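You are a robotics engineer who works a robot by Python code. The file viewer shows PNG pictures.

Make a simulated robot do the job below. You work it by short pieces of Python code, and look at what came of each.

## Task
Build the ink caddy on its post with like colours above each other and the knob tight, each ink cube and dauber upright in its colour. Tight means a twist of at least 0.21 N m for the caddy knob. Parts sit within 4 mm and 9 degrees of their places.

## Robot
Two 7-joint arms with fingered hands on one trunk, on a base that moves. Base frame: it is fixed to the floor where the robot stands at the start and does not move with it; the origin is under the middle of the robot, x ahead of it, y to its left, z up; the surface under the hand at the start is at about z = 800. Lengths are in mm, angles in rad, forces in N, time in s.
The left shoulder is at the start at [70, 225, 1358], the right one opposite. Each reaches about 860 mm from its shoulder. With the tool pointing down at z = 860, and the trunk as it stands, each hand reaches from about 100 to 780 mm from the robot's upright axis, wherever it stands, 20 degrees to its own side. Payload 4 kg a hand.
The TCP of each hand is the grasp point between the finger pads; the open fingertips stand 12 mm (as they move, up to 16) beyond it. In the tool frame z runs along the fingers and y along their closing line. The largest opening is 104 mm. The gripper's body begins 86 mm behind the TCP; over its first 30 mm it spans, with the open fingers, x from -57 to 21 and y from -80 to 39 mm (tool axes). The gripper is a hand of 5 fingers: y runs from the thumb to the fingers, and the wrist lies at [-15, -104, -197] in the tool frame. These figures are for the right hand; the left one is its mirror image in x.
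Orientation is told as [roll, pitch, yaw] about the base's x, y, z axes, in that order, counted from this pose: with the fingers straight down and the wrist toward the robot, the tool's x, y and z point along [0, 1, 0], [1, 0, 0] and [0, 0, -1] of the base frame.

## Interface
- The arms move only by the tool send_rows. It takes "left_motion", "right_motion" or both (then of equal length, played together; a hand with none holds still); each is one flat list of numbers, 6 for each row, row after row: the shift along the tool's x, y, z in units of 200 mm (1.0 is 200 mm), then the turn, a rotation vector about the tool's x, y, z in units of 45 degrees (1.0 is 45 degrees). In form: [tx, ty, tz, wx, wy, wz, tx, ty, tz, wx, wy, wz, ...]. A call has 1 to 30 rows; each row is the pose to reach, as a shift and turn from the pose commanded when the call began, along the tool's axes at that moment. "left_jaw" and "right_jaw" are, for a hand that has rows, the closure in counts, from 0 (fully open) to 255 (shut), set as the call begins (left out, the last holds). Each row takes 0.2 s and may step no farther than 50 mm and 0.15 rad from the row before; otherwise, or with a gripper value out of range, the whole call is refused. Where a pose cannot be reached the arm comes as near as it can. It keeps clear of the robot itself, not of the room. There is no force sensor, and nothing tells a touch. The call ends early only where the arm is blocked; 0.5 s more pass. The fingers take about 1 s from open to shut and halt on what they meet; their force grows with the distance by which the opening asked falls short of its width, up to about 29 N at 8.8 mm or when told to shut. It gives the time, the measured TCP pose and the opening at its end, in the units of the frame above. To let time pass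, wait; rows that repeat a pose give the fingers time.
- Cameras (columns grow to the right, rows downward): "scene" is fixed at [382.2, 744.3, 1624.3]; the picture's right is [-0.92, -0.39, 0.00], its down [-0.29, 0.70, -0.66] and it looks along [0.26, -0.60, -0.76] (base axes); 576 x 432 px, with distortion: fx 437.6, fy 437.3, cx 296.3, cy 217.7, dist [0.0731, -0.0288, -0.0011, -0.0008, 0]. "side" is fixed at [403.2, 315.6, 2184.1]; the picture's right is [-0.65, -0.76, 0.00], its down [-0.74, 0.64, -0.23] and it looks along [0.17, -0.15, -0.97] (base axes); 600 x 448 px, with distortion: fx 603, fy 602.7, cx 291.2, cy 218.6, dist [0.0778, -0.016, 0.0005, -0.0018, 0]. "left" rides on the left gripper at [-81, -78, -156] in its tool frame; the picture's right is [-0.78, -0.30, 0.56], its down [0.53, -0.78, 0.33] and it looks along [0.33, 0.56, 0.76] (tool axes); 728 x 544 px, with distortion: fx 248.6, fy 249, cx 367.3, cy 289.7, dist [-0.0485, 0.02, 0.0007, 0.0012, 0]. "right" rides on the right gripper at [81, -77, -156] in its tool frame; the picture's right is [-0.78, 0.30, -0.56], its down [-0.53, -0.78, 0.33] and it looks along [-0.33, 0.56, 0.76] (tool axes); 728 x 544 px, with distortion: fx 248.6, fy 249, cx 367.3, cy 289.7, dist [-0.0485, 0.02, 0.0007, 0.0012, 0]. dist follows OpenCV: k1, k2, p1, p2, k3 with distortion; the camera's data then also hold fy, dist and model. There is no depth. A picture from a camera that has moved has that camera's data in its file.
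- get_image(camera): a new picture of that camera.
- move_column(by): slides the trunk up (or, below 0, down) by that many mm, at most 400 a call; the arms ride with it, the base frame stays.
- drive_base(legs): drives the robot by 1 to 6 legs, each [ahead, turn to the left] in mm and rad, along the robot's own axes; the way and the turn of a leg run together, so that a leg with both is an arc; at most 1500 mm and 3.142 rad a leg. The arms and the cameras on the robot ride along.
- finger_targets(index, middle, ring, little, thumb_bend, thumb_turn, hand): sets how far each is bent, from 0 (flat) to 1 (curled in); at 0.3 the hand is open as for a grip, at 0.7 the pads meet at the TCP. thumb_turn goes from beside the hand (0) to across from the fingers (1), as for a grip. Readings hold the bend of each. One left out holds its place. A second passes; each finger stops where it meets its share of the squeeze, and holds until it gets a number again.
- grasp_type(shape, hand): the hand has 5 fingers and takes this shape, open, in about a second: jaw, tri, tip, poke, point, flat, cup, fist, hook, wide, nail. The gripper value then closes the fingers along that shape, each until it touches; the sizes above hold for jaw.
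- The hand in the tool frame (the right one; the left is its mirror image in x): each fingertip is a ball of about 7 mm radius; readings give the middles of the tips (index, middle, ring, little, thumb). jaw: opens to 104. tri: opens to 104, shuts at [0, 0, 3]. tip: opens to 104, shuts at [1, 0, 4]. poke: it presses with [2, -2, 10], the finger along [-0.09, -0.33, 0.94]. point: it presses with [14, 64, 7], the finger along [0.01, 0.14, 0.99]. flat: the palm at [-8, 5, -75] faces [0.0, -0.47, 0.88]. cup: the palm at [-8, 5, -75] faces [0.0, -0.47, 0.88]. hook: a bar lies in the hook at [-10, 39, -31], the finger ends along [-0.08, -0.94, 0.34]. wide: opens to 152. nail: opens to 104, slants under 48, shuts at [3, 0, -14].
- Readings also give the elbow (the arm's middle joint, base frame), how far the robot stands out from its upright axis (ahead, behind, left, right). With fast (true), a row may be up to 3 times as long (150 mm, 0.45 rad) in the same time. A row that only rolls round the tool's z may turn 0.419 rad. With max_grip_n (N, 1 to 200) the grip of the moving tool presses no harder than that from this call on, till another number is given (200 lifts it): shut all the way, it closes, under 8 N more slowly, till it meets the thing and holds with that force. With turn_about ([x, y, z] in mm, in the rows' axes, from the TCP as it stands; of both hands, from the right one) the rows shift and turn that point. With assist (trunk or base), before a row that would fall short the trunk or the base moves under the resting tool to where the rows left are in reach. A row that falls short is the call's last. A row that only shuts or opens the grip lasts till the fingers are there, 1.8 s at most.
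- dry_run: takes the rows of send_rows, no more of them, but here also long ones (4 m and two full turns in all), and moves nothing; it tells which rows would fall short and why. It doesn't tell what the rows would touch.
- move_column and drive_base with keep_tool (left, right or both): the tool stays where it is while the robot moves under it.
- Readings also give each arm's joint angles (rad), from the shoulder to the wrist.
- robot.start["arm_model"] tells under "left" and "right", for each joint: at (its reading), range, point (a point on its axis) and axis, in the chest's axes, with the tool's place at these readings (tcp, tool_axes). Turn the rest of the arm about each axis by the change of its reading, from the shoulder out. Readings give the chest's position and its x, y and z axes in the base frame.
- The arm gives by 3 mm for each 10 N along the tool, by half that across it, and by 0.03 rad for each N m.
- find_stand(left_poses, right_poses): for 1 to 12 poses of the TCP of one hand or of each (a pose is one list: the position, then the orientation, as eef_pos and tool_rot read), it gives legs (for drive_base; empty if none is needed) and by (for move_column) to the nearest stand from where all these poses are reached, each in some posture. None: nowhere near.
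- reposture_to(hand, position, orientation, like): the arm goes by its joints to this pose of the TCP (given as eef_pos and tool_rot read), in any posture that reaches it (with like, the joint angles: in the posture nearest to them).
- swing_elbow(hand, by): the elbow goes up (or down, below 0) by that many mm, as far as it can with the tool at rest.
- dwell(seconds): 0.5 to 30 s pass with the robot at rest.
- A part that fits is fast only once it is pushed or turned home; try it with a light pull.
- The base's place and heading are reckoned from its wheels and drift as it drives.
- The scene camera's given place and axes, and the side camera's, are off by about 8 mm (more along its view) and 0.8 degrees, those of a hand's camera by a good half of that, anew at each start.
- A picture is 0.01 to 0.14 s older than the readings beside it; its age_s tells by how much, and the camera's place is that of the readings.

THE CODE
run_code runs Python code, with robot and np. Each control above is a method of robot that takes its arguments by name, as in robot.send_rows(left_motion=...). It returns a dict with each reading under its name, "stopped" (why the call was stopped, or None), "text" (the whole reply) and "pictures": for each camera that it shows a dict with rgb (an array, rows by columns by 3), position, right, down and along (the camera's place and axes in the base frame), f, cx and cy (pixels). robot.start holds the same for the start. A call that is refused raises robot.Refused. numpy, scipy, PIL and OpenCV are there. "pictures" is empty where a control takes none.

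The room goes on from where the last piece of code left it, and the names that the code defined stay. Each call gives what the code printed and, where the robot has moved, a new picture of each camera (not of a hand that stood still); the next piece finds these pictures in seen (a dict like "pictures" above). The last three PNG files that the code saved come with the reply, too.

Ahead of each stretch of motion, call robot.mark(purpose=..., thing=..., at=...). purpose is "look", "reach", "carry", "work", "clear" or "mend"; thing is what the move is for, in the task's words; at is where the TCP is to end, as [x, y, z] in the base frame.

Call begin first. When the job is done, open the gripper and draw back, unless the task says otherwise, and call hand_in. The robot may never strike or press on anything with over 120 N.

Request:
begin()

```text
The code runs in /workdir/runs/start0.
time_s: 0.0
left_eef_pos: [466.6, 358.7, 1042.7]
left_tool_rot: [0.001, 0.0, 0.0]
left_finger_gap: 103.9
left_shape: jaw
left_bend: [0.3, 0.3, 0.3, 0.3, 0.3, 0.97]
left_fingertips: [[-5.9, 57.7, 2.7], [11.1, 58.6, 4.3], [28.0, 60.2, 0.5], [42.9, 56.9, -19.3], [-0.3, -59.2, 1.6]]
left_joint angles: [-0.01, 0.756, 0.098, 2.119, 0.656, -1.398, 0.307]
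left_elbow: [88.2, 451.9, 1122.2]
right_eef_pos: [481.8, -91.5, 1121.1]
right_tool_rot: [0.0, 0.001, -0.001]
right_finger_gap: 103.6
right_shape: jaw
right_bend: [0.3, 0.3, 0.3, 0.3, 0.3, 0.97]
right_fingertips: [[5.1, 58.1, 2.5], [-11.2, 59.0, 3.6], [-27.9, 59.7, 0.1], [-42.9, 57.1, -18.7], [0.2, -60.5, 2.2]]
right_joint angles: [0.466, 0.044, -0.457, 2.183, -0.045, -2.004, 0.438]
right_elbow: [236.3, -229.7, 1071.2]
trunk travel left (down, up): [-853.0, 87.0]
robot x, y, heading: [3.4, 0.5, 0.001]
stands out: [557.0, 270.0, 530.0, 308.0]
chest position: [1.1, -1.0, 1358.5]
chest axes: [[1.0, 0.0, -0.0001], [0.0, 1.0, -0.0001], [0.0001, 0.0001, 1.0]]
at 0 s; pictures: scene, right, left, side
```

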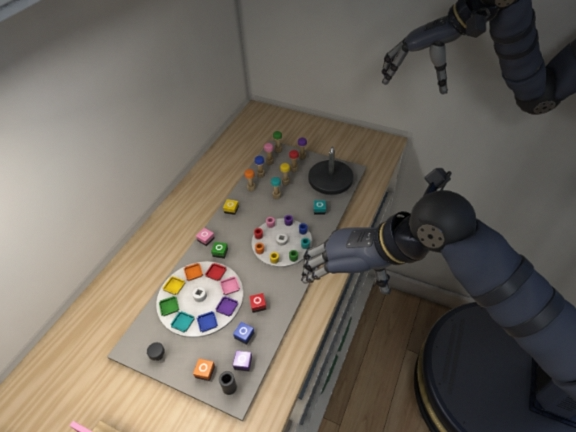

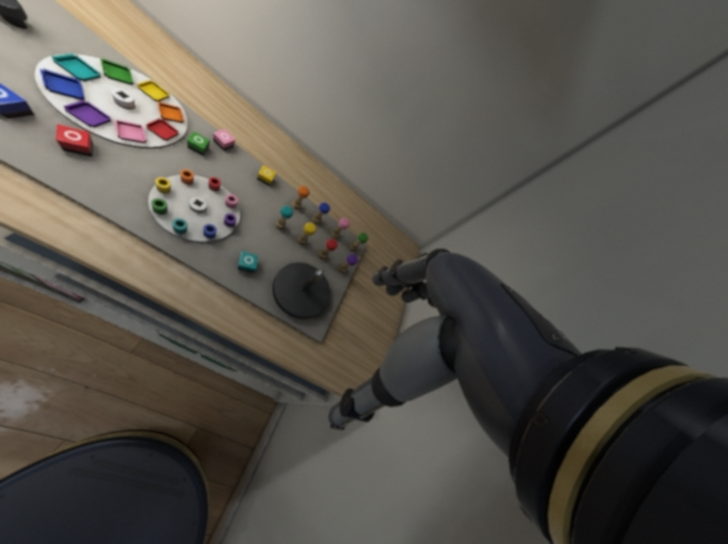

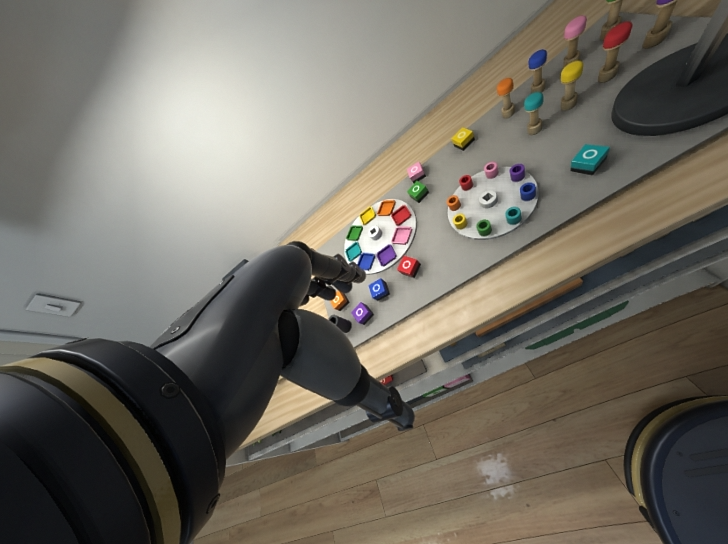

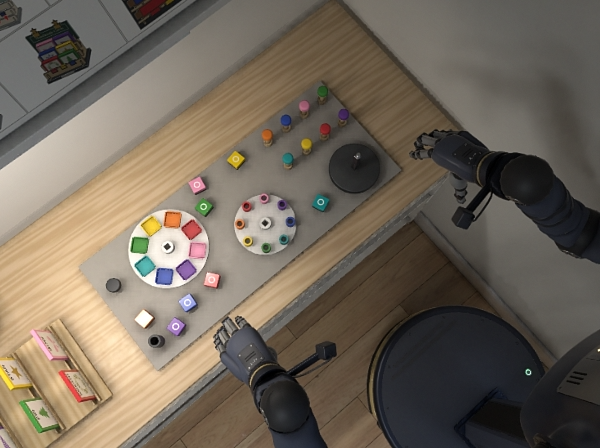

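```python
import numpy as np, cv2, json
from PIL import Image
S=robot.start
print(S.keys())
for k,v in S['pictures'].items():
    print(k,{a:(b if a!='rgb' else b.shape) for a,b in v.items()})
print(S['arm_model'])
def crop(img,x0,y0,x1,y1,s,name):
    c=cv2.resize(img[y0:y1,x0:x1],None,fx=s,fy=s,interpolation=cv2.INTER_CUBIC)
    Image.fromarray(c).save(name)
P0=S['pictures']
crop(P0['side']['rgb'],70,70,410,380,4,'a.png')
crop(P0['scene']['rgb'],100,120,380,420,4,'b.png')
crop(P0['left']['rgb'],310,0,728,350,3,'c.png')
```

```text
dict_keys(['stopped', 'text', 'time_s', 'left_eef_pos', 'left_tool_rot', 'left_finger_gap', 'left_shape', 'left_bend', 'left_fingertips', 'left_joint angles', 'left_elbow', 'right_eef_pos', 'right_tool_rot', 'right_finger_gap', 'right_shape', 'right_bend', 'right_fingertips', 'right_joint angles', 'right_elbow', 'trunk travel left (down, up)', 'robot x, y, heading', 'stands out', 'chest position', 'chest axes', 'pictures', 'arm_model'])
scene {'position': array([ 382.2,  744.3, 1624.3]), 'right': array([-0.9212, -0.3892,  0.    ]), 'down': array([-0.294 ,  0.6959, -0.6553]), 'along': array([ 0.255 , -0.6036, -0.7554]), 'f': 437.6, 'cx': 296.3, 'cy': 217.7, 'fy': 437.3, 'dist': array([ 0.0731, -0.0288, -0.0011, -0.0008,  0.    ]), 'model': 'radial', 'age_s': 0.116, 'rgb': (432, 576, 3)}
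right {'position': array([ 403. ,  -10.4, 1276.9]), 'right': array([ 0.2955, -0.7763,  0.5567]), 'down': array([-0.7772, -0.5343, -0.3325]), 'along': array([ 0.5556, -0.3344, -0.7613]), 'f': 248.6, 'cx': 367.3, 'cy': 289.7, 'fy': 249.0, 'dist': array([-0.0485,  0.02  ,  0.0007,  0.0012,  0.    ]), 'model': 'radial', 'age_s': 0.116, 'rgb': (544, 728, 3)}
left {'position': array([ 390.4,  277.8, 1198.8]), 'right': array([-0.2952, -0.7771, -0.5559]), 'down': array([-0.7775,  0.5336, -0.333 ]), 'along': array([ 0.5554,  0.3338, -0.7616]), 'f': 248.6, 'cx': 367.3, 'cy': 289.7, 'fy': 249.0, 'dist': array([-0.0485,  0.02  ,  0.0007,  0.0012,  0.    ]), 'model': 'radial', 'age_s': 0.095, 'rgb': (544, 728, 3)}
side {'position': array([ 403.2,  315.6, 2184.1]), 'right': array([-0.6521, -0.7582,  0.    ]), 'down': array([-0.7387,  0.6353, -0.225 ]), 'along': array([ 0.1706, -0.1467, -0.9744]), 'f': 603.0, 'cx': 291.2, 'cy': 218.6, 'fy': 602.7, 'dist': array([ 0.0778, -0.016 ,  0.0005, -0.0018,  0.    ]), 'model': 'radial', 'age_s': 0.099, 'rgb': (448, 600, 3)}
{'left': {'at': [-0.0096, 0.75643, 0.09756, 2.11918, 0.65589, -1.39818, 0.30648], 'range': [[-1.15192, 2.96706], [-0.40143, 2.56563], [-2.56563, 2.56563], [0.03491, 2.51327], [-2.86234, 2.86234], [-2.00713, 2.00713], [-3.00197, 3.00197]], 'point': [[69.8, 154.8, 0.1], [69.8, 224.8, 0.1], [69.1, 292.8, -71.9], [87.4, 452.7, -238.7], [182.4, 435.7, -208.1], [362.3, 373.0, -117.8], [395.4, 373.0, -161.8]], 'axis': [[0.0, -1.0, -0.0001], [1.0, 0.0, -0.0095], [0.0069, -0.6864, 0.7272], [0.0909, -0.7238, -0.684], [-0.8534, 0.2973, -0.4281], [-0.241, -0.9534, -0.1818], [-0.602, -0.0002, 0.7985]], 'slides': [False, False, False, False, False, False, False], 'tcp': [466.7, 358.0, -315.1], 'tool_axes': [[0.0, 1.0, 0.0002], [1.0, 0.0, 0.0002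], [0.0002, 0.0002, -1.0]]}, 'right': {'at': [0.466, 0.04294, -0.45728, 2.18341, -0.0452, -2.00294, 0.4386], 'range': [[-1.15192, 2.96706], [-0.40143, 2.56563], [-2.56563, 2.56563], [0.03491, 2.51327], [-2.86234, 2.86234], [-2.00713, 2.00713], [-3.00197, 3.00197]], 'point': [[69.8, -155.2, 0.1], [69.8, -225.2, 0.0], [114.3, -229.4, -88.3], [234.2, -230.5, -286.8], [291.0, -187.9, -214.6], [376.2, -106.6, -39.8], [409.3, -106.6, -83.7]], 'axis': [[0.0, -1.0, -0.0001], [-0.8933, 0.0001, -0.4494], [0.449, -0.0427, -0.8925], [0.3772, -0.8964, 0.2327], [0.4045, 0.3855, 0.8293], [0.3391, -0.9054, 0.2554], [0.6019, 0.0002, -0.7986]], 'slides': [False, False, False, False, False, False, False], 'tcp': [480.7, -91.6, -237.0], 'tool_axes': [[0.0, 1.0, 0.0002], [1.0, 0.0, 0.0001], [0.0001, 0.0002, -1.0]]}}
at 0 s; pictures: a.png, b.png, c.png
```

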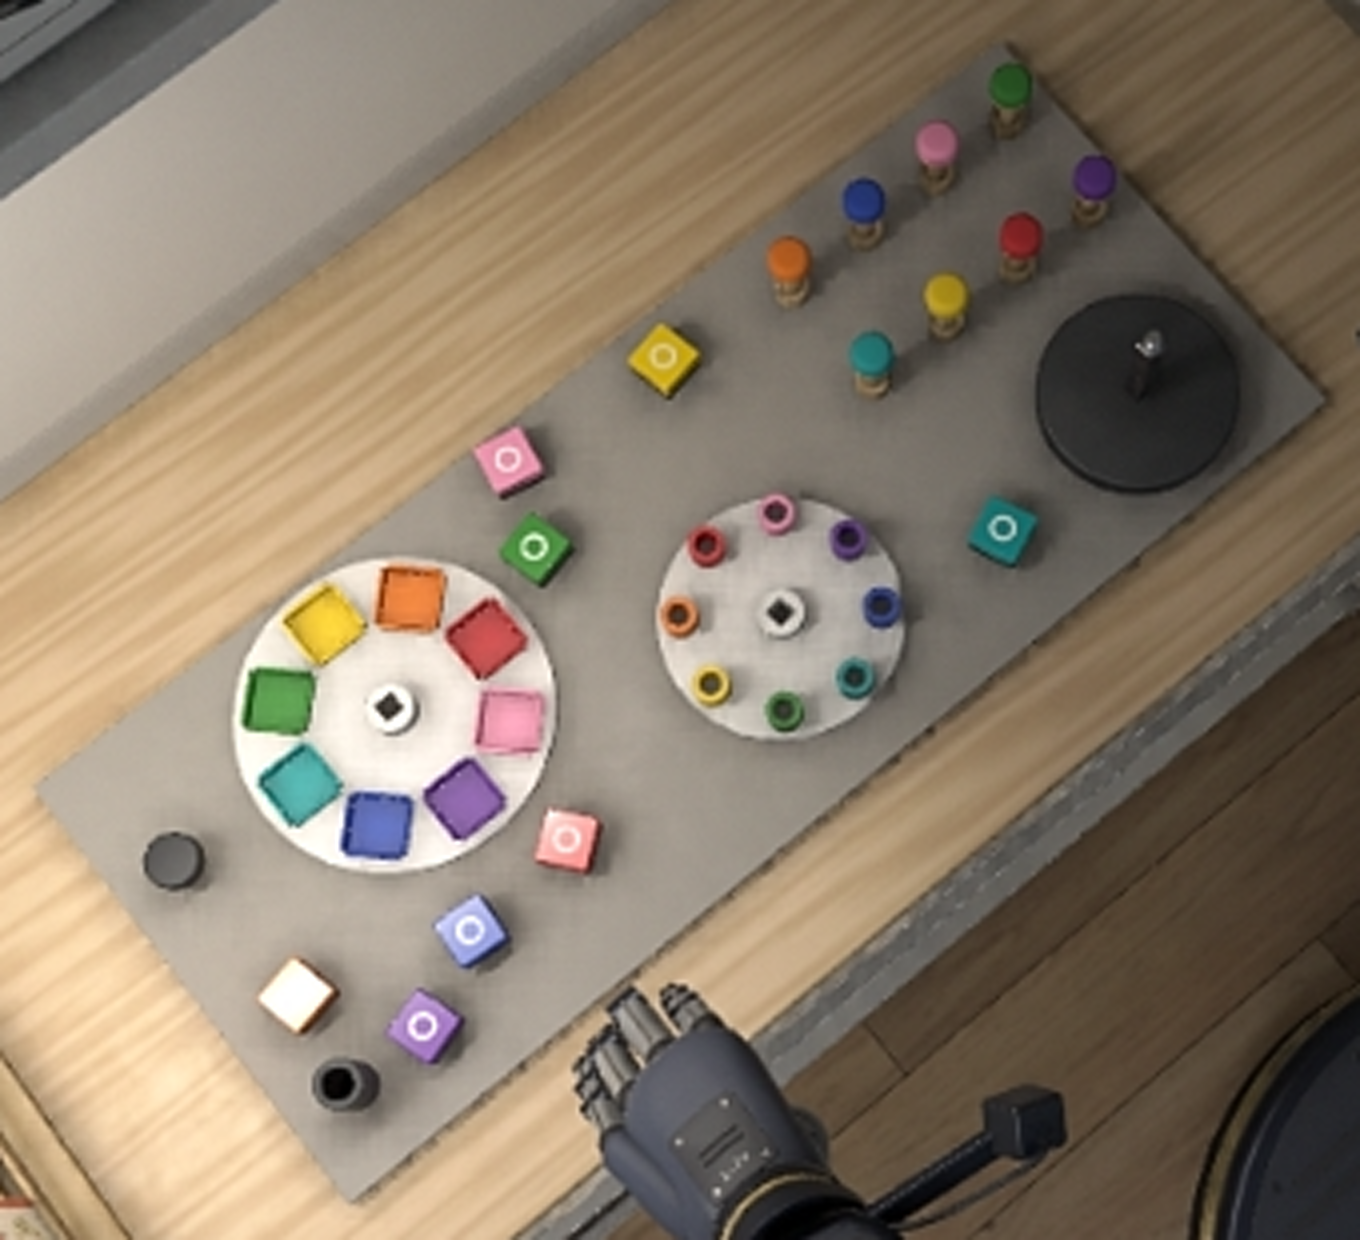

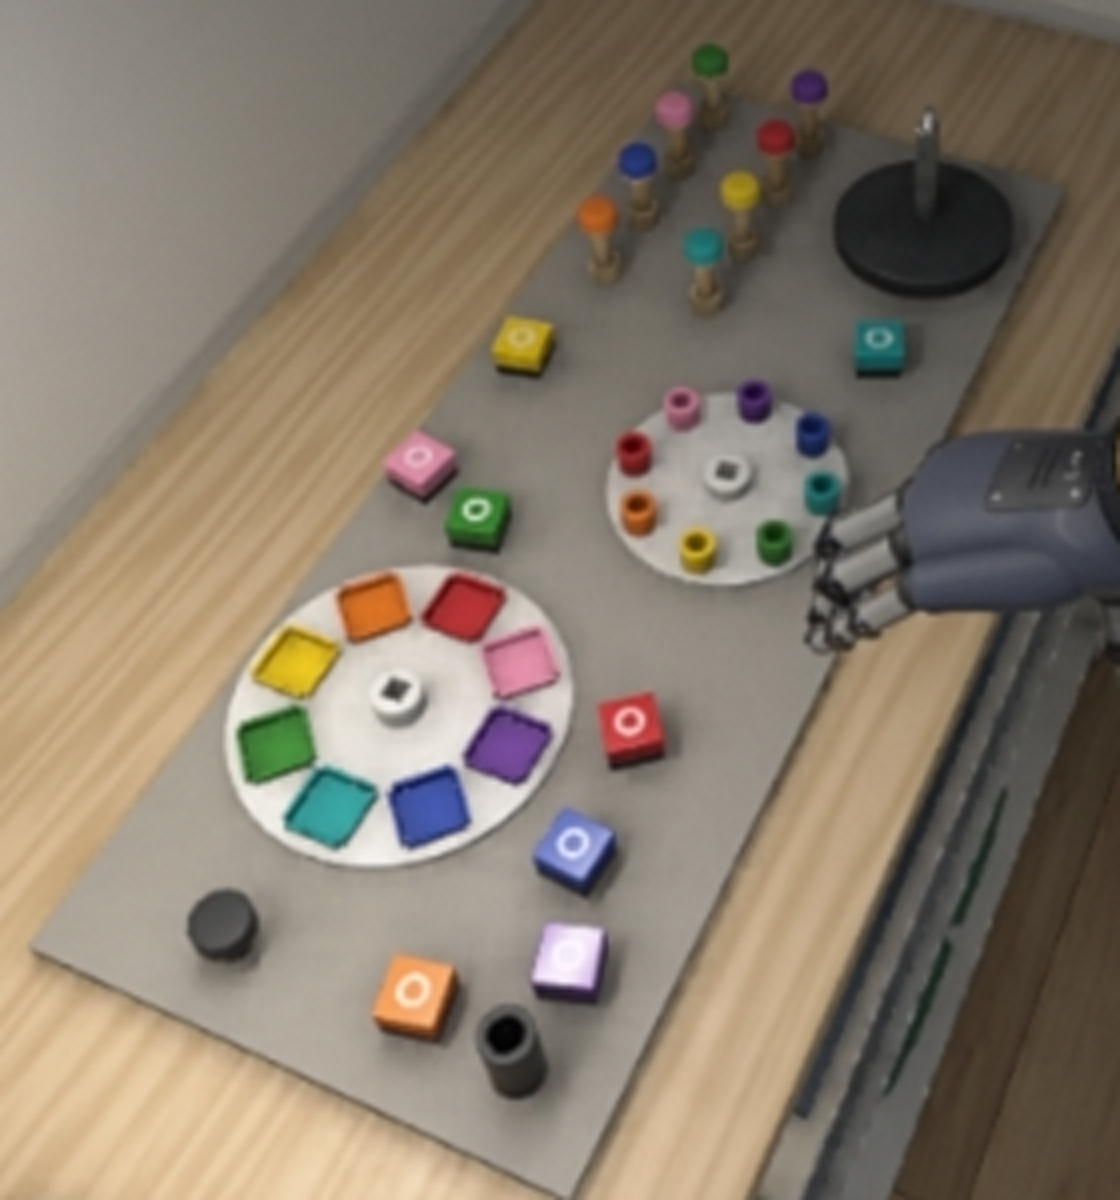

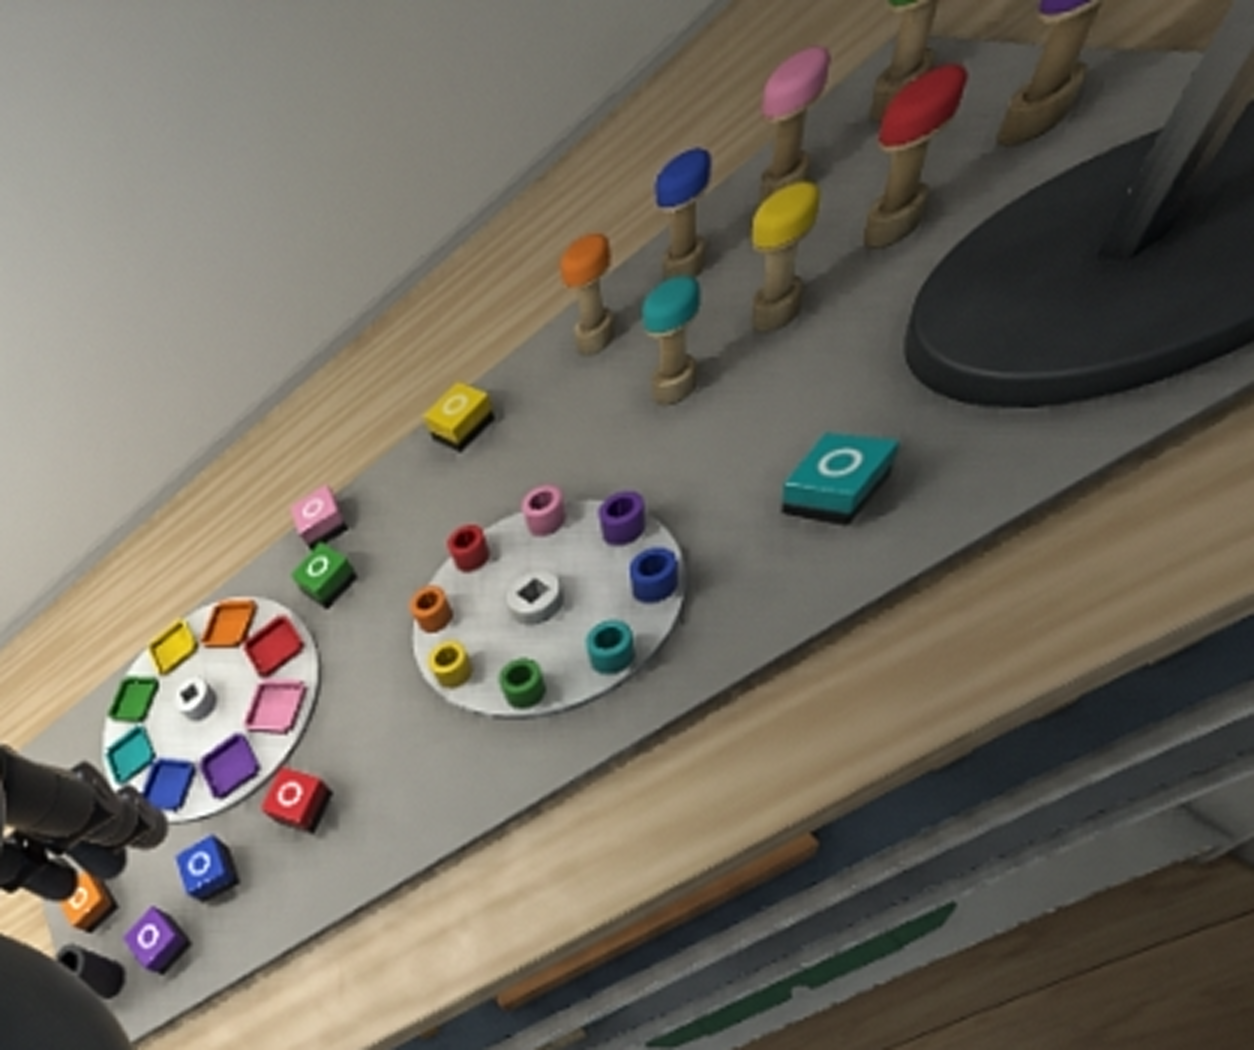

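```python
crop(P0['right']['rgb'],0,0,400,350,3.4,'a.png')
crop(P0['left']['rgb'],560,0,728,190,6,'b.png')
crop(P0['scene']['rgb'],130,320,270,410,9,'c.png')
```

```text
at 0 s; pictures: a.png, b.png, c.png
```

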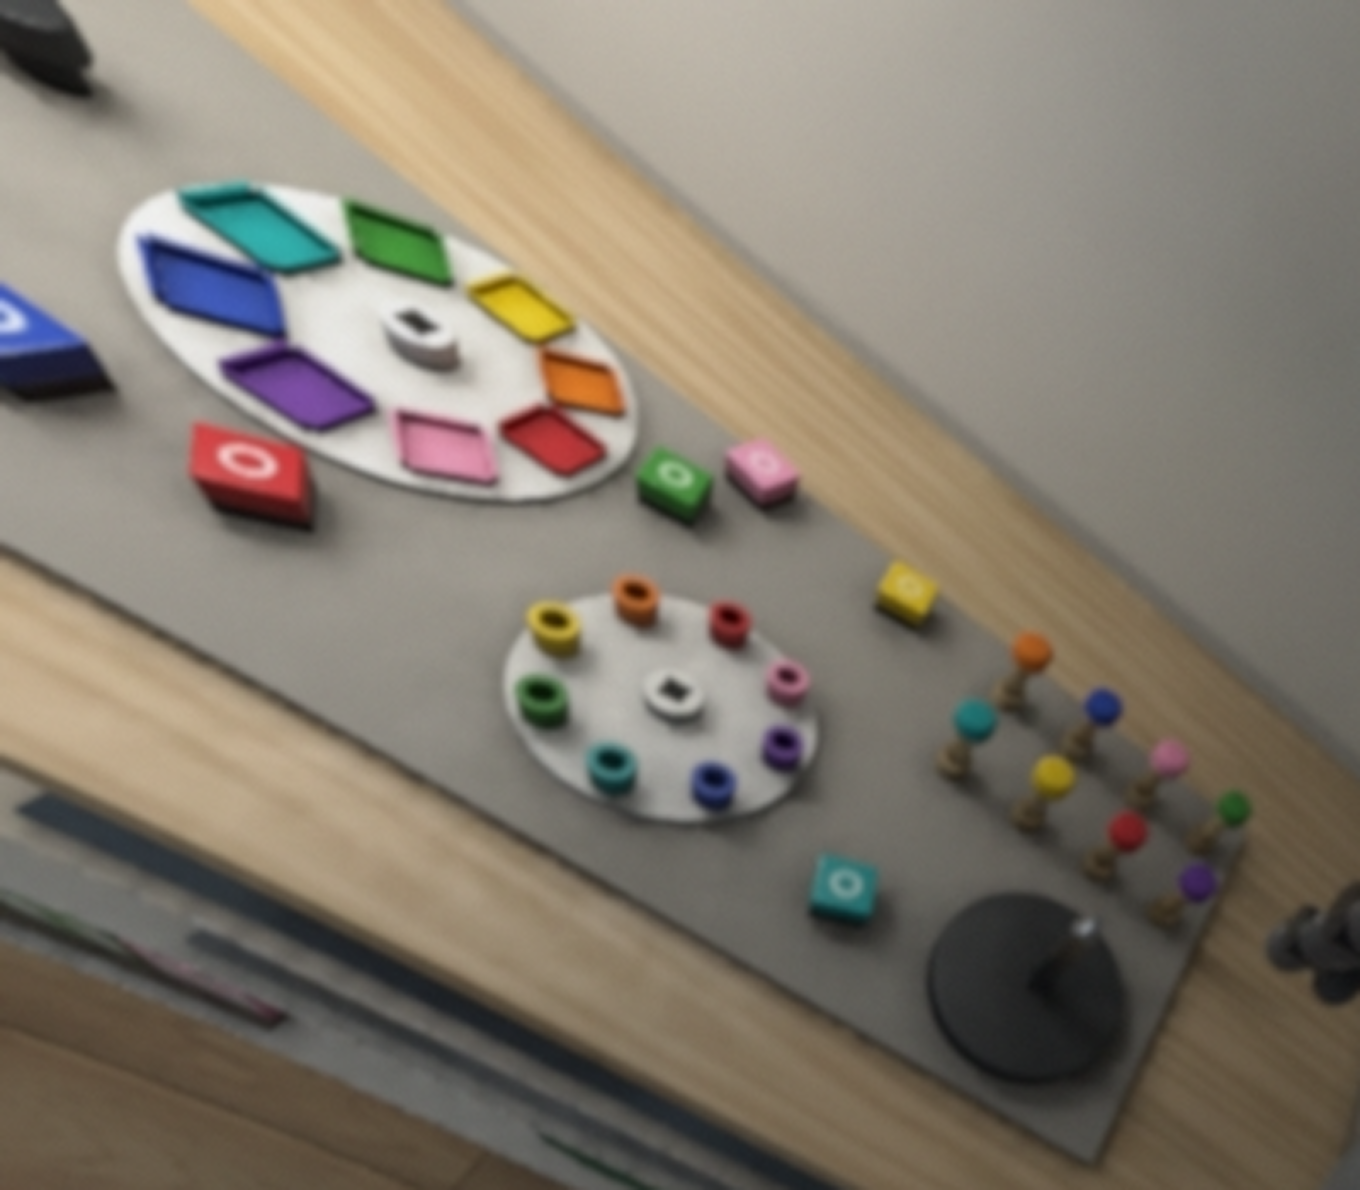

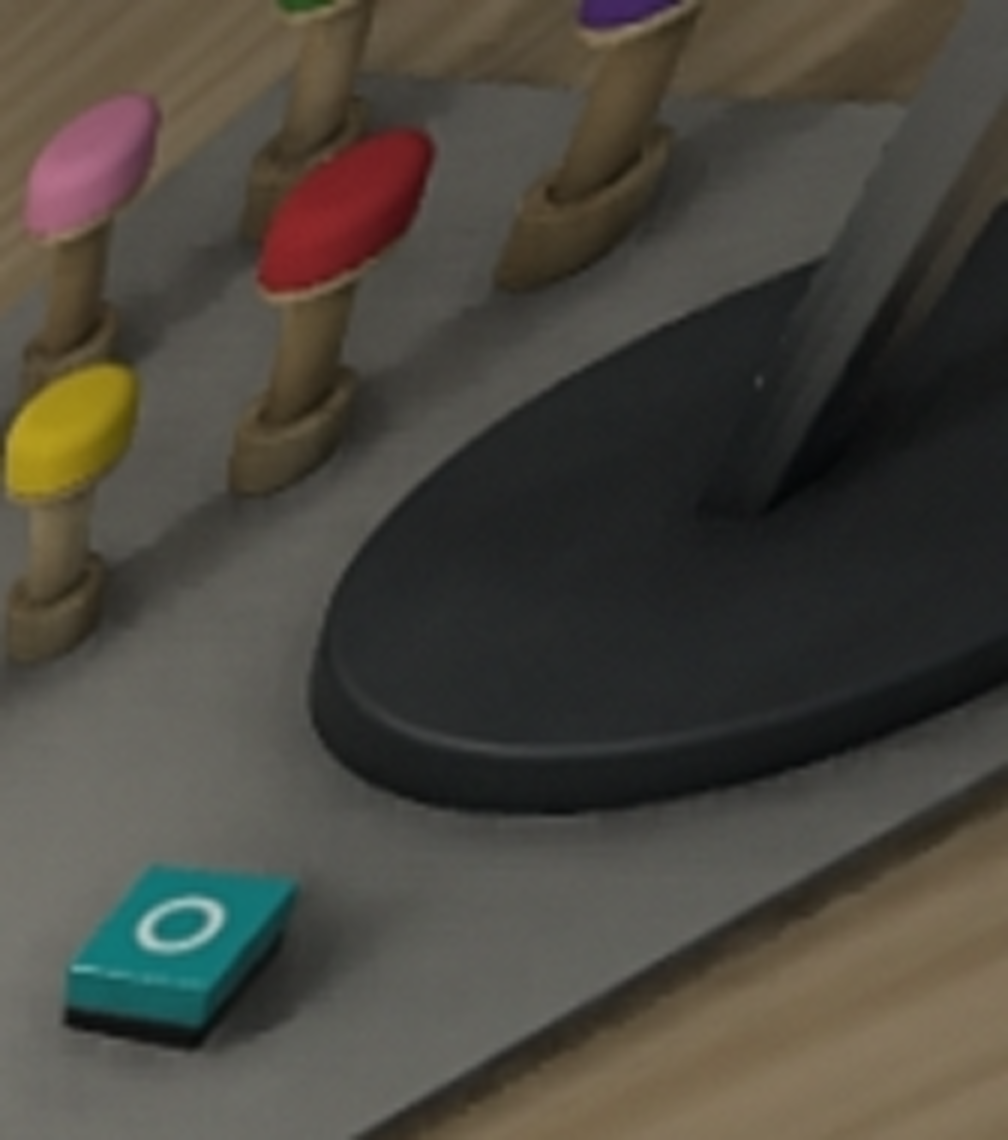

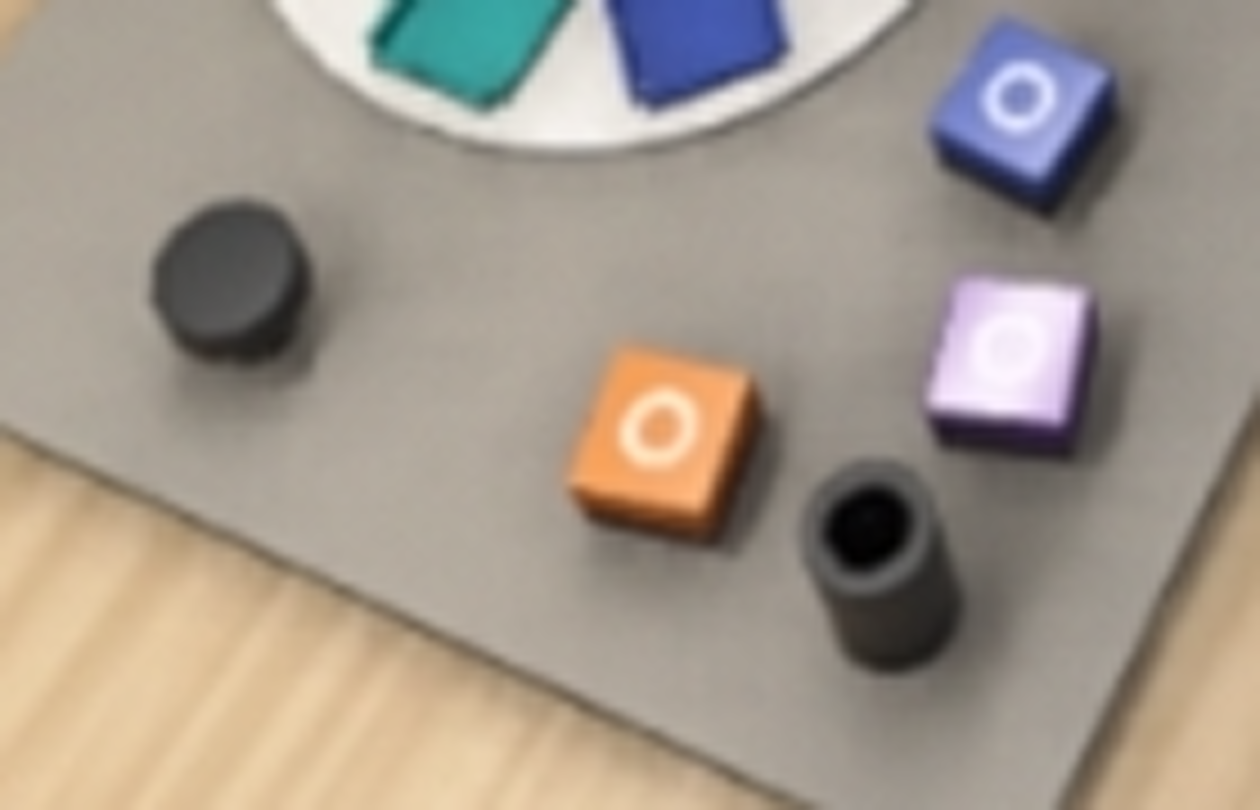

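```python
from scipy.spatial.transform import Rotation as Rot
from scipy.optimize import least_squares
np.set_printoptions(precision=2,suppress=True,linewidth=160)
def camRK(c):
    R=np.array([c['right'],c['down'],c['along']],float)
    U,_,Vt=np.linalg.svd(R); R=U@Vt
    K=np.array([[c['f'],0,c['cx']],[0,c['fy'],c['cy']],[0,0,1]])
    return R,np.array(c['position'],float),K,np.array(c['dist'],float)
def proj(c,X):
    R,p,K,d=camRK(c) if isinstance(c,dict) else c
    X=np.atleast_2d(X); Y=(X-p)@R.T
    x=Y[:,0]/Y[:,2]; y=Y[:,1]/Y[:,2]; r2=x*x+y*y
    k=1+d[0]*r2+d[1]*r2*r2+d[4]*r2**3
    xd=x*k+2*d[2]*x*y+d[3]*(r2+2*x*x); yd=y*k+d[2]*(r2+2*y*y)+2*d[3]*x*y
    return np.stack([K[0,0]*xd+K[0,2],K[1,1]*yd+K[1,2]],1)
def ray(c,uv):
    R,p,K,d=camRK(c) if isinstance(c,dict) else c
    uv=np.atleast_2d(np.array(uv,float))
    xd=(uv[:,0]-K[0,2])/K[0,0]; yd=(uv[:,1]-K[1,2])/K[1,1]
    x=xd.copy();y=yd.copy()
    for i in range(60):
        r2=x*x+y*y;k=1+d[0]*r2+d[1]*r2*r2+d[4]*r2**3
        x=0.5*x+0.5*(xd-(2*d[2]*x*y+d[3]*(r2+2*x*x)))/k; y=0.5*y+0.5*(yd-(d[2]*(r2+2*y*y)+2*d[3]*x*y))/k
    v=np.stack([x,y,np.ones_like(x)],1)@R
    return p,v/np.linalg.norm(v,axis=1,keepdims=True)
def onz(c,uv,z):
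    p,v=ray(c,uv); return p+v*((z-p[2])/v[:,2])[:,None]
def tri(obs):
    A=np.zeros((3,3));b=np.zeros(3)
    for c,uv in obs:
        p,v=ray(c,uv);v=v[0];M=np.eye(3)-np.outer(v,v);A+=M;b+=M@p
    return np.linalg.solve(A,b)
def uc(x,y,x0,y0,s): return ((x+.5)/s-.5+x0,(y+.5)/s-.5+y0)
sd=lambda x,y:uc(x,y,70,70,4); sc=lambda x,y:uc(x,y,100,120,4); lf=lambda x,y:uc(x,y,310,0,3); rt=lambda x,y:uc(x,y,0,0,3.4)
O={'c_yellow':dict(side=sd(663,356),scene=sc(521,338),left=lf(455,405),right=rt(908,586)),
'c_pink':dict(side=sd(508,459),scene=sc(418,457),left=lf(312,509),right=rt(763,463)),
'c_green':dict(side=sd(534,547),scene=sc(476,510),left=lf(318,567),right=rt(675,475)),
'c_teal':dict(side=sd(1002,528),scene=sc(879,338),left=lf(840,462),right=rt(845,884)),
'c_red':dict(side=sd(566,839),scene=sc(630,721),left=lf(290,794),right=rt(247,461)),
'c_blue':dict(side=sd(469,931),scene=sc(573,843),left=lf(199,864)),
'c_purple':dict(side=sd(422,1026),scene=sc(568,955),left=lf(148,936)),
'c_orange':dict(side=sd(296,995),scene=sc(412,990),left=lf(78,897)),
'hubL':dict(side=sd(388,707),scene=sc(396,689),left=lf(190,694),right=rt(417,322)),
'hubS':dict(side=sd(781,611),scene=sc(727,470),left=lf(533,591),right=rt(674,690)),
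'u_red':dict(side=sd(706,545),scene=sc(632,446),left=lf(466,538),right=rt(731,617)),
'u_pink':dict(side=sd(776,512),scene=sc(681,401),left=lf(543,500),right=rt(788,677)),
'u_purple':dict(side=sd(848,538),scene=sc(754,394),left=lf(623,506),right=rt(784,742)),
'u_blue':dict(side=sd(882,606),scene=sc(813,427),left=lf(656,564),right=rt(715,779)),
'u_teal':dict(side=sd(855,677),scene=sc(822,486),left=lf(611,637),right=rt(611,761)),
'u_green':dict(side=sd(784,710),scene=sc(773,535),left=lf(521,675),right=rt(541,693)),
'u_yellow':dict(side=sd(710,684),scene=sc(697,543),left=lf(448,656),right=rt(553,620)),
'u_orange':dict(side=sd(678,615),scene=sc(637,506),left=lf(429,600),right=rt(636,592)),
'd_orange':dict(side=sd(789,259),scene=sc(597,215),left=lf(585,260),right=rt(1032,652)),
'd_blue':dict(side=sd(863,200),scene=sc(637,160),left=lf(683,177),right=rt(1103,707)),
'd_pink':dict(side=sd(937,143),scene=sc(674,108),left=lf(797,82),right=rt(1170,759)),
'd_green':dict(side=sd(1010,86),scene=sc(710,61),right=rt(1234,808)),
'd_teal':dict(side=sd(871,354),scene=sc(703,246),left=lf(671,304),right=rt(975,720)),
'd_yellow':dict(side=sd(946,295),scene=sc(740,190),left=lf(785,215),right=rt(1053,776)),
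'd_red':dict(side=sd(1020,235),scene=sc(775,137),left=lf(923,104),right=rt(1128,831)),
'd_purple':dict(side=sd(1094,177),scene=sc(809,87),right=rt(1198,883)),
'posttop':dict(side=sd(1151,343),scene=sc(929,116),right=rt(1086,927)),
'knob':dict(side=sd(173,860),scene=sc(222,920)),
'spacer':dict(side=sd(338,1083),scene=sc(506,1033)),
'mat1':dict(side=sd(1326,401),scene=sc(1066,187),right=rt(1098,1163)),
'mat2':dict(side=sd(36,790),scene=sc(33,947)),
'mat3':dict(side=sd(355,1200),scene=sc(568,1197)),
}
X0={}
for k,o in O.items():
    X=tri([(P0[c],uv) for c,uv in o.items()]);X0[k]=X
    print(k,X,{c:(proj(P0[c],X)[0]-uv).round(1).tolist() for c,uv in o.items()})
```

```text
c_yellow [834.   123.48 828.39] {'side': [-1.6, 2.6], 'scene': [-3.8, -3.8], 'left': [5.6, -0.1], 'right': [-2.3, 0.4]}
c_pink [843.65 231.04 828.3 ] {'side': [-1.2, 2.5], 'scene': [-4.0, -3.9], 'left': [5.1, -0.1], 'right': [-3.3, -0.3]}
c_green [793.31 251.87 827.61] {'side': [-1.0, 2.1], 'scene': [-4.1, -3.9], 'left': [4.9, 0.3], 'right': [-3.8, -0.2]}
c_teal [628.07  39.95 828.04] {'side': [-2.1, 1.4], 'scene': [-3.9, -2.7], 'left': [9.4, 0.3], 'right': [-2.2, 1.4]}
c_red [650.69 342.67 827.28] {'side': [-0.8, 1.3], 'scene': [-4.6, -3.5], 'left': [4.8, 1.0], 'right': [-7.6, -1.1]}
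c_blue [641.22 416.35 835.01] {'side': [-0.4, 2.9], 'scene': [-3.3, -4.0], 'left': [2.3, 2.1]}
c_purple [617.54 467.08 834.68] {'side': [-0.2, 2.7], 'scene': [-3.6, -4.2], 'left': [2.1, 2.4]}
c_orange [675.54 508.71 835.02] {'side': [-0.3, 2.8], 'scene': [-3.4, -4.4], 'left': [1.9, 2.0]}
hubL [773.66 371.61 826.59] {'side': [-0.3, 1.8], 'scene': [-4.6, -3.9], 'left': [4.1, 0.4], 'right': [-5.9, -1.3]}
hubS [673.79 168.32 823.68] {'side': [-1.7, 1.7], 'scene': [-4.0, -3.2], 'left': [6.4, 0.4], 'right': [-3.4, 0.7]}
u_red [730.97 175.95 829.04] {'side': [-1.5, 1.5], 'scene': [-3.8, -3.6], 'left': [5.6, 0.7], 'right': [-3.5, 0.3]}
u_pink [719.49 133.17 828.75] {'side': [-1.7, 1.8], 'scene': [-3.8, -3.5], 'left': [6.1, 0.5], 'right': [-2.9, 0.7]}
u_purple [681.22 111.03 828.82] {'side': [-1.7, 1.4], 'scene': [-3.8, -3.5], 'left': [6.5, 1.0], 'right': [-3.0, 0.9]}
u_blue [638.32 122.12 828.79] {'side': [-1.8, 1.1], 'scene': [-4.0, -3.2], 'left': [6.8, 1.0], 'right': [-3.5, 1.3]}
u_teal [616.77 160.75 828.05] {'side': [-1.7, 1.1], 'scene': [-4.1, -3.3], 'left': [6.4, 1.6], 'right': [-3.7, 1.2]}
u_green [628.67 203.66 827.43] {'side': [-1.7, 1.1], 'scene': [-3.9, -3.2], 'left': [5.9, 1.4], 'right': [-4.2, 0.8]}
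u_yellow [666.27 225.86 828.8 ] {'side': [-1.2, 1.4], 'scene': [-4.2, -3.5], 'left': [5.4, 1.2], 'right': [-4.2, 0.4]}
u_orange [709.21 214.29 828.32] {'side': [-1.3, 1.6], 'scene': [-4.0, -3.8], 'left': [5.2, 1.1], 'right': [-3.8, 0.3]}
d_orange [822.4   35.74 860.55] {'side': [-2.0, 2.6], 'scene': [-3.5, -3.6], 'left': [7.0, -0.9], 'right': [-1.9, 0.6]}
d_blue [821.72 -20.1  861.3 ] {'side': [-2.1, 2.7], 'scene': [-3.6, -3.4], 'left': [8.0, -1.5], 'right': [-1.4, 0.7]}
d_pink [820.95 -75.9  861.36] {'side': [-2.3, 2.5], 'scene': [-3.3, -3.0], 'left': [9.2, -3.0], 'right': [-1.2, 0.9]}
d_green [ 818.32 -134.98  859.52] {'side': [-0.9, 2.6], 'scene': [-2.3, -3.2], 'right': [-0.7, 3.0]}
d_teal [747.92  36.67 861.17] {'side': [-2.0, 2.2], 'scene': [-3.6, -3.3], 'left': [7.8, -0.7], 'right': [-2.0, 0.8]}
d_yellow [747.04 -18.6  861.9 ] {'side': [-2.3, 2.3], 'scene': [-3.5, -3.2], 'left': [9.1, -1.8], 'right': [-1.6, 1.2]}
d_red [746.95 -75.13 861.6 ] {'side': [-2.4, 2.3], 'scene': [-3.5, -3.1], 'left': [11.4, -3.1], 'right': [-1.3, 1.2]}
d_purple [ 743.7  -134.46  859.86] {'side': [-1.0, 2.4], 'scene': [-2.3, -2.9], 'right': [-0.6, 3.2]}
posttop [637.17 -76.27 910.73] {'side': [-1.0, 2.2], 'scene': [-1.9, -2.1], 'right': [0.2, 3.0]}
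knob [785.44 511.99 805.73] {'side': [2.7, 1.2], 'scene': [-3.5, -0.3]}
spacer [622.53 514.74 832.48] {'side': [2.1, 1.4], 'scene': [-3.0, -0.6]}
mat1 [ 564.82 -166.09  803.11] {'side': [-1.2, 0.7], 'scene': [-2.7, -2.4], 'right': [-2.1, 4.7]}
mat2 [878.15 550.52 775.32] {'side': [3.0, 1.0], 'scene': [-3.8, -0.1]}
mat3 [574.36 553.9  784.31] {'side': [1.7, 1.3], 'scene': [-2.6, -0.6]}
at 0 s; pictures: none, as the robot has not moved
```

```python
def adj(c,d):
    R,p,K,ds=camRK(c)
    return (Rot.from_rotvec(d[3:6]).as_matrix()@R, p+R.T@d[:3],K,ds)
names=list(O);cams=['side','scene','left','right']
sig={'side':np.array([5,5,10,.008,.008,.008]),'scene':np.array([5,5,10,.008,.008,.008]),'left':np.array([3,3,5,.005,.005,.005]),'right':np.array([3,3,5,.005,.005,.005])}
def res(x):
    D={c:x[6*i:6*i+6]*sig[c] for i,c in enumerate(cams)};C={c:adj(P0[c],D[c]) for c in cams}
    X=dict(zip(names,x[24:].reshape(-1,3)));r=[x[:24]]
    for k in names:
        for c,uv in O[k].items(): r.append((proj(C[c],X[k])[0]-uv)/(0.25 if k[0] in 'cuh' else 0.6))
    for g in ['c_','u_','d_','mat']:
        z=np.array([X[k][2] for k in names if k.startswith(g)]);r.append((z-z.mean())/0.2)
    return np.concatenate(r)
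x0=np.concatenate([np.zeros(24)]+[X0[k] for k in names])
s=least_squares(res,x0)
print(s.cost*2,len(s.fun)-len(s.x))
for i,c in enumerate(cams):print(c,s.x[6*i:6*i+6],s.x[6*i:6*i+6]*sig[c]*[1,1,1,57.3,57.3,57.3])
D0={c:s.x[6*i:6*i+6]*sig[c] for i,c in enumerate(cams)};C0={c:adj(P0[c],D0[c]) for c in cams}
X1=dict(zip(names,s.x[24:].reshape(-1,3)))
cov=np.linalg.inv(s.jac.T@s.jac)
for i,k in enumerate(names):print(k,X1[k],np.sqrt(np.diag(cov))[24+3*i:27+3*i],{c:(proj(C0[c],X1[k])[0]-uv).round(1).tolist() for c,uv in O[k].items()})
```

```text
80.18692910882177 157
side [-0.51 -0.02  0.72  0.02  0.71  0.65] [-2.55 -0.11  7.16  0.01  0.33  0.3 ]
scene [-0.23 -0.83 -0.52 -0.19  1.84 -1.04] [-1.17 -4.17 -5.24 -0.09  0.84 -0.48]
left [ 0.65  0.95  0.51 -1.06 -1.1  -0.43] [ 1.96  2.86  2.56 -0.31 -0.31 -0.12]
right [ 0.53 -0.39 -0.54 -0.02  1.11  0.27] [ 1.6  -1.17 -2.7  -0.01  0.32  0.08]
c_yellow [843.54 125.65 824.07] [4.71 2.63 4.86] {'side': [-0.2, 0.2], 'scene': [-0.0, -0.1], 'left': [-0.0, 0.0], 'right': [0.1, 0.1]}
c_pink [853.21 234.23 824.06] [4.75 2.62 4.86] {'side': [-0.2, 0.1], 'scene': [-0.1, 0.1], 'left': [0.4, -0.2], 'right': [-0.1, -0.0]}
c_green [801.87 255.15 824.  ] [4.38 2.57 4.86] {'side': [-0.0, 0.1], 'scene': [-0.0, -0.1], 'left': [0.1, -0.2], 'right': [-0.1, -0.1]}
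c_teal [635.03  41.9  824.05] [3.41 2.62 4.85] {'side': [0.0, 0.2], 'scene': [-0.2, 0.3], 'left': [0.2, -0.0], 'right': [0.1, -0.3]}
c_red [657.29 346.36 824.04] [3.47 2.65 4.85] {'side': [0.2, 0.1], 'scene': [-0.1, 0.1], 'left': [0.1, -0.2], 'right': [-0.0, -0.1]}
c_blue [652.45 418.95 824.08] [3.45 2.96 4.85] {'side': [0.1, -0.1], 'scene': [-0.0, 0.2], 'left': [0.0, -0.1]}
c_purple [628.11 470.37 824.06] [3.34 3.21 4.85] {'side': [0.1, 0.0], 'scene': [-0.1, -0.1], 'left': [-0.0, 0.1]}
c_orange [687.35 512.82 824.07] [3.69 3.5  4.86] {'side': [-0.3, -0.2], 'scene': [0.1, -0.1], 'left': [0.1, 0.2]}
hubL [781.82 375.82 823.01] [4.27 2.91 4.92] {'side': [0.3, 0.0], 'scene': [-0.2, 0.1], 'left': [-0.1, -0.2], 'right': [-0.1, 0.1]}
hubS [681.17 171.13 819.59] [3.62 2.37 4.88] {'side': [-0.2, 0.3], 'scene': [-0.1, 0.3], 'left': [0.3, -0.3], 'right': [0.0, -0.0]}
u_red [739.13 178.47 824.96] [3.97 2.43 4.82] {'side': [-0.1, -0.3], 'scene': [0.1, -0.1], 'left': [0.0, 0.2], 'right': [-0.1, 0.0]}
u_pink [727.32 135.48 824.93] [3.91 2.45 4.82] {'side': [-0.0, 0.1], 'scene': [0.1, -0.1], 'left': [-0.0, -0.0], 'right': [0.0, -0.0]}
u_purple [688.71 112.97 824.97] [3.68 2.44 4.82] {'side': [0.1, -0.3], 'scene': [0.1, -0.3], 'left': [-0.1, 0.3], 'right': [-0.0, 0.0]}
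u_blue [645.3  124.28 824.98] [3.42 2.38 4.82] {'side': [0.0, -0.3], 'scene': [-0.0, -0.1], 'left': [-0.1, 0.0], 'right': [-0.2, 0.2]}
u_teal [623.18 163.31 824.97] [3.29 2.31 4.81] {'side': [0.0, -0.0], 'scene': [0.1, -0.2], 'left': [-0.1, 0.2], 'right': [0.1, 0.0]}
u_green [634.92 206.52 824.88] [3.34 2.32 4.81] {'side': [-0.1, -0.0], 'scene': [0.3, -0.1], 'left': [-0.1, -0.0], 'right': [-0.0, -0.2]}
u_yellow [673.37 228.88 825.01] [3.55 2.38 4.82] {'side': [0.1, 0.1], 'scene': [-0.1, 0.0], 'left': [-0.1, 0.2], 'right': [0.2, 0.1]}
u_orange [716.69 217.16 824.93] [3.82 2.41 4.82] {'side': [0.1, -0.0], 'scene': [0.1, -0.3], 'left': [-0.2, 0.2], 'right': [0.0, 0.0]}
d_orange [831.15  37.46 857.39] [4.71 2.84 4.7 ] {'side': [-0.1, 0.2], 'scene': [0.1, -0.1], 'left': [0.0, -0.3], 'right': [-0.1, -0.1]}
d_blue [830.96 -19.22 857.41] [4.74 3.07 4.7 ] {'side': [0.1, 0.1], 'scene': [-0.1, 0.0], 'left': [-0.0, 0.0], 'right': [0.2, -0.1]}
d_pink [829.93 -75.51 857.41] [4.77 3.34 4.7 ] {'side': [0.2, 0.0], 'scene': [0.2, 0.3], 'left': [-0.3, -0.2], 'right': [0.2, 0.1]}
d_green [ 829.59 -131.34  857.41] [4.84 3.71 4.7 ] {'side': [0.1, -0.1], 'scene': [-0.2, 0.1], 'right': [-0.1, 0.1]}
d_teal [756.15  38.25 857.4 ] [4.18 2.74 4.7 ] {'side': [0.0, 0.2], 'scene': [-0.1, 0.1], 'left': [-0.0, -0.2], 'right': [-0.0, -0.0]}
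d_yellow [755.6  -17.76 857.41] [4.21 2.97 4.7 ] {'side': [-0.1, 0.1], 'scene': [-0.1, 0.2], 'left': [-0.1, -0.1], 'right': [0.1, 0.3]}
d_red [755.33 -74.87 857.42] [4.25 3.26 4.7 ] {'side': [0.2, 0.1], 'scene': [-0.0, 0.0], 'left': [-0.1, 0.0], 'right': [0.2, 0.2]}
d_purple [ 754.49 -131.13  857.41] [4.33 3.63 4.7 ] {'side': [0.1, 0.1], 'scene': [-0.2, 0.1], 'right': [0.0, 0.0]}
posttop [646.34 -72.87 908.08] [3.65 3.21 4.79] {'side': [0.3, 0.5], 'scene': [0.4, 1.0], 'right': [0.9, -0.7]}
knob [789.1  518.78 827.06] [4.65 3.73 6.1 ] {'side': [0.2, 0.1], 'scene': [-0.2, -0.0]}
spacer [629.89 520.31 846.39] [3.55 3.57 5.91] {'side': [0.0, 0.0], 'scene': [-0.0, -0.0]}
mat1 [ 574.77 -163.53  799.77] [3.48 3.94 5.61] {'side': [0.3, -1.0], 'scene': [-0.3, -0.2], 'right': [-1.1, 0.2]}
mat2 [879.68 557.25 799.77] [5.35 4.07 5.61] {'side': [0.2, -0.1], 'scene': [-0.1, 0.2]}
mat3 [582.4  559.33 799.75] [3.34 3.8  5.61] {'side': [-0.6, 0.1], 'scene': [0.4, -0.3]}
at 0 s; pictures: none, as the robot has not moved
```

```python
def ortho(img,cam,xc,yc,z,hw,s,grid=10):
    n=int(2*hw*s);u=(np.arange(n)+.5)/s-hw
    YY,XX=np.meshgrid(yc-u,xc-u)   # up=+x, left=+y
    uv=proj(cam,np.stack([XX.ravel(),YY.ravel(),np.full(n*n,z)],1)).astype(np.float32).reshape(n,n,2)
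    o=cv2.remap(img,uv[...,0],uv[...,1],cv2.INTER_CUBIC)
    if grid:
        for g in np.arange(np.ceil((xc-hw)/grid)*grid,xc+hw,grid):
            r=int((xc+hw-g)*s);cv2.line(o,(0,r),(8,r),(255,255,0),1);cv2.putText(o,str(int(g)),(10,r+4),0,0.35,(255,255,0),1)
        for g in np.arange(np.ceil((yc-hw)/grid)*grid,yc+hw,grid):
            r=int((yc+hw-g)*s);cv2.line(o,(r,0),(r,8),(255,255,0),1);cv2.putText(o,str(int(g)),(r-10,20),0,0.35,(255,255,0),1)
    return o
def save(im,name): Image.fromarray(im).save(name)
def tile(L,nc):
    while len(L)%nc: L=L+[np.zeros_like(L[0])]
    return np.vstack([np.hstack(L[i:i+nc]) for i in range(0,len(L),nc)])
save(tile([ortho(P0[c]['rgb'],C0[c],782,376,808,110,3,20) for c in cams],2),'a.png')
save(tile([ortho(P0[c]['rgb'],C0[c],681,171,822,85,4,20) for c in cams],2),'b.png')
save(tile([ortho(P0[c]['rgb'],C0[c],646,-73,812,85,4,20) for c in cams],2),'c.png')
```

```text
at 0 s; pictures: a.png, b.png, c.png
```

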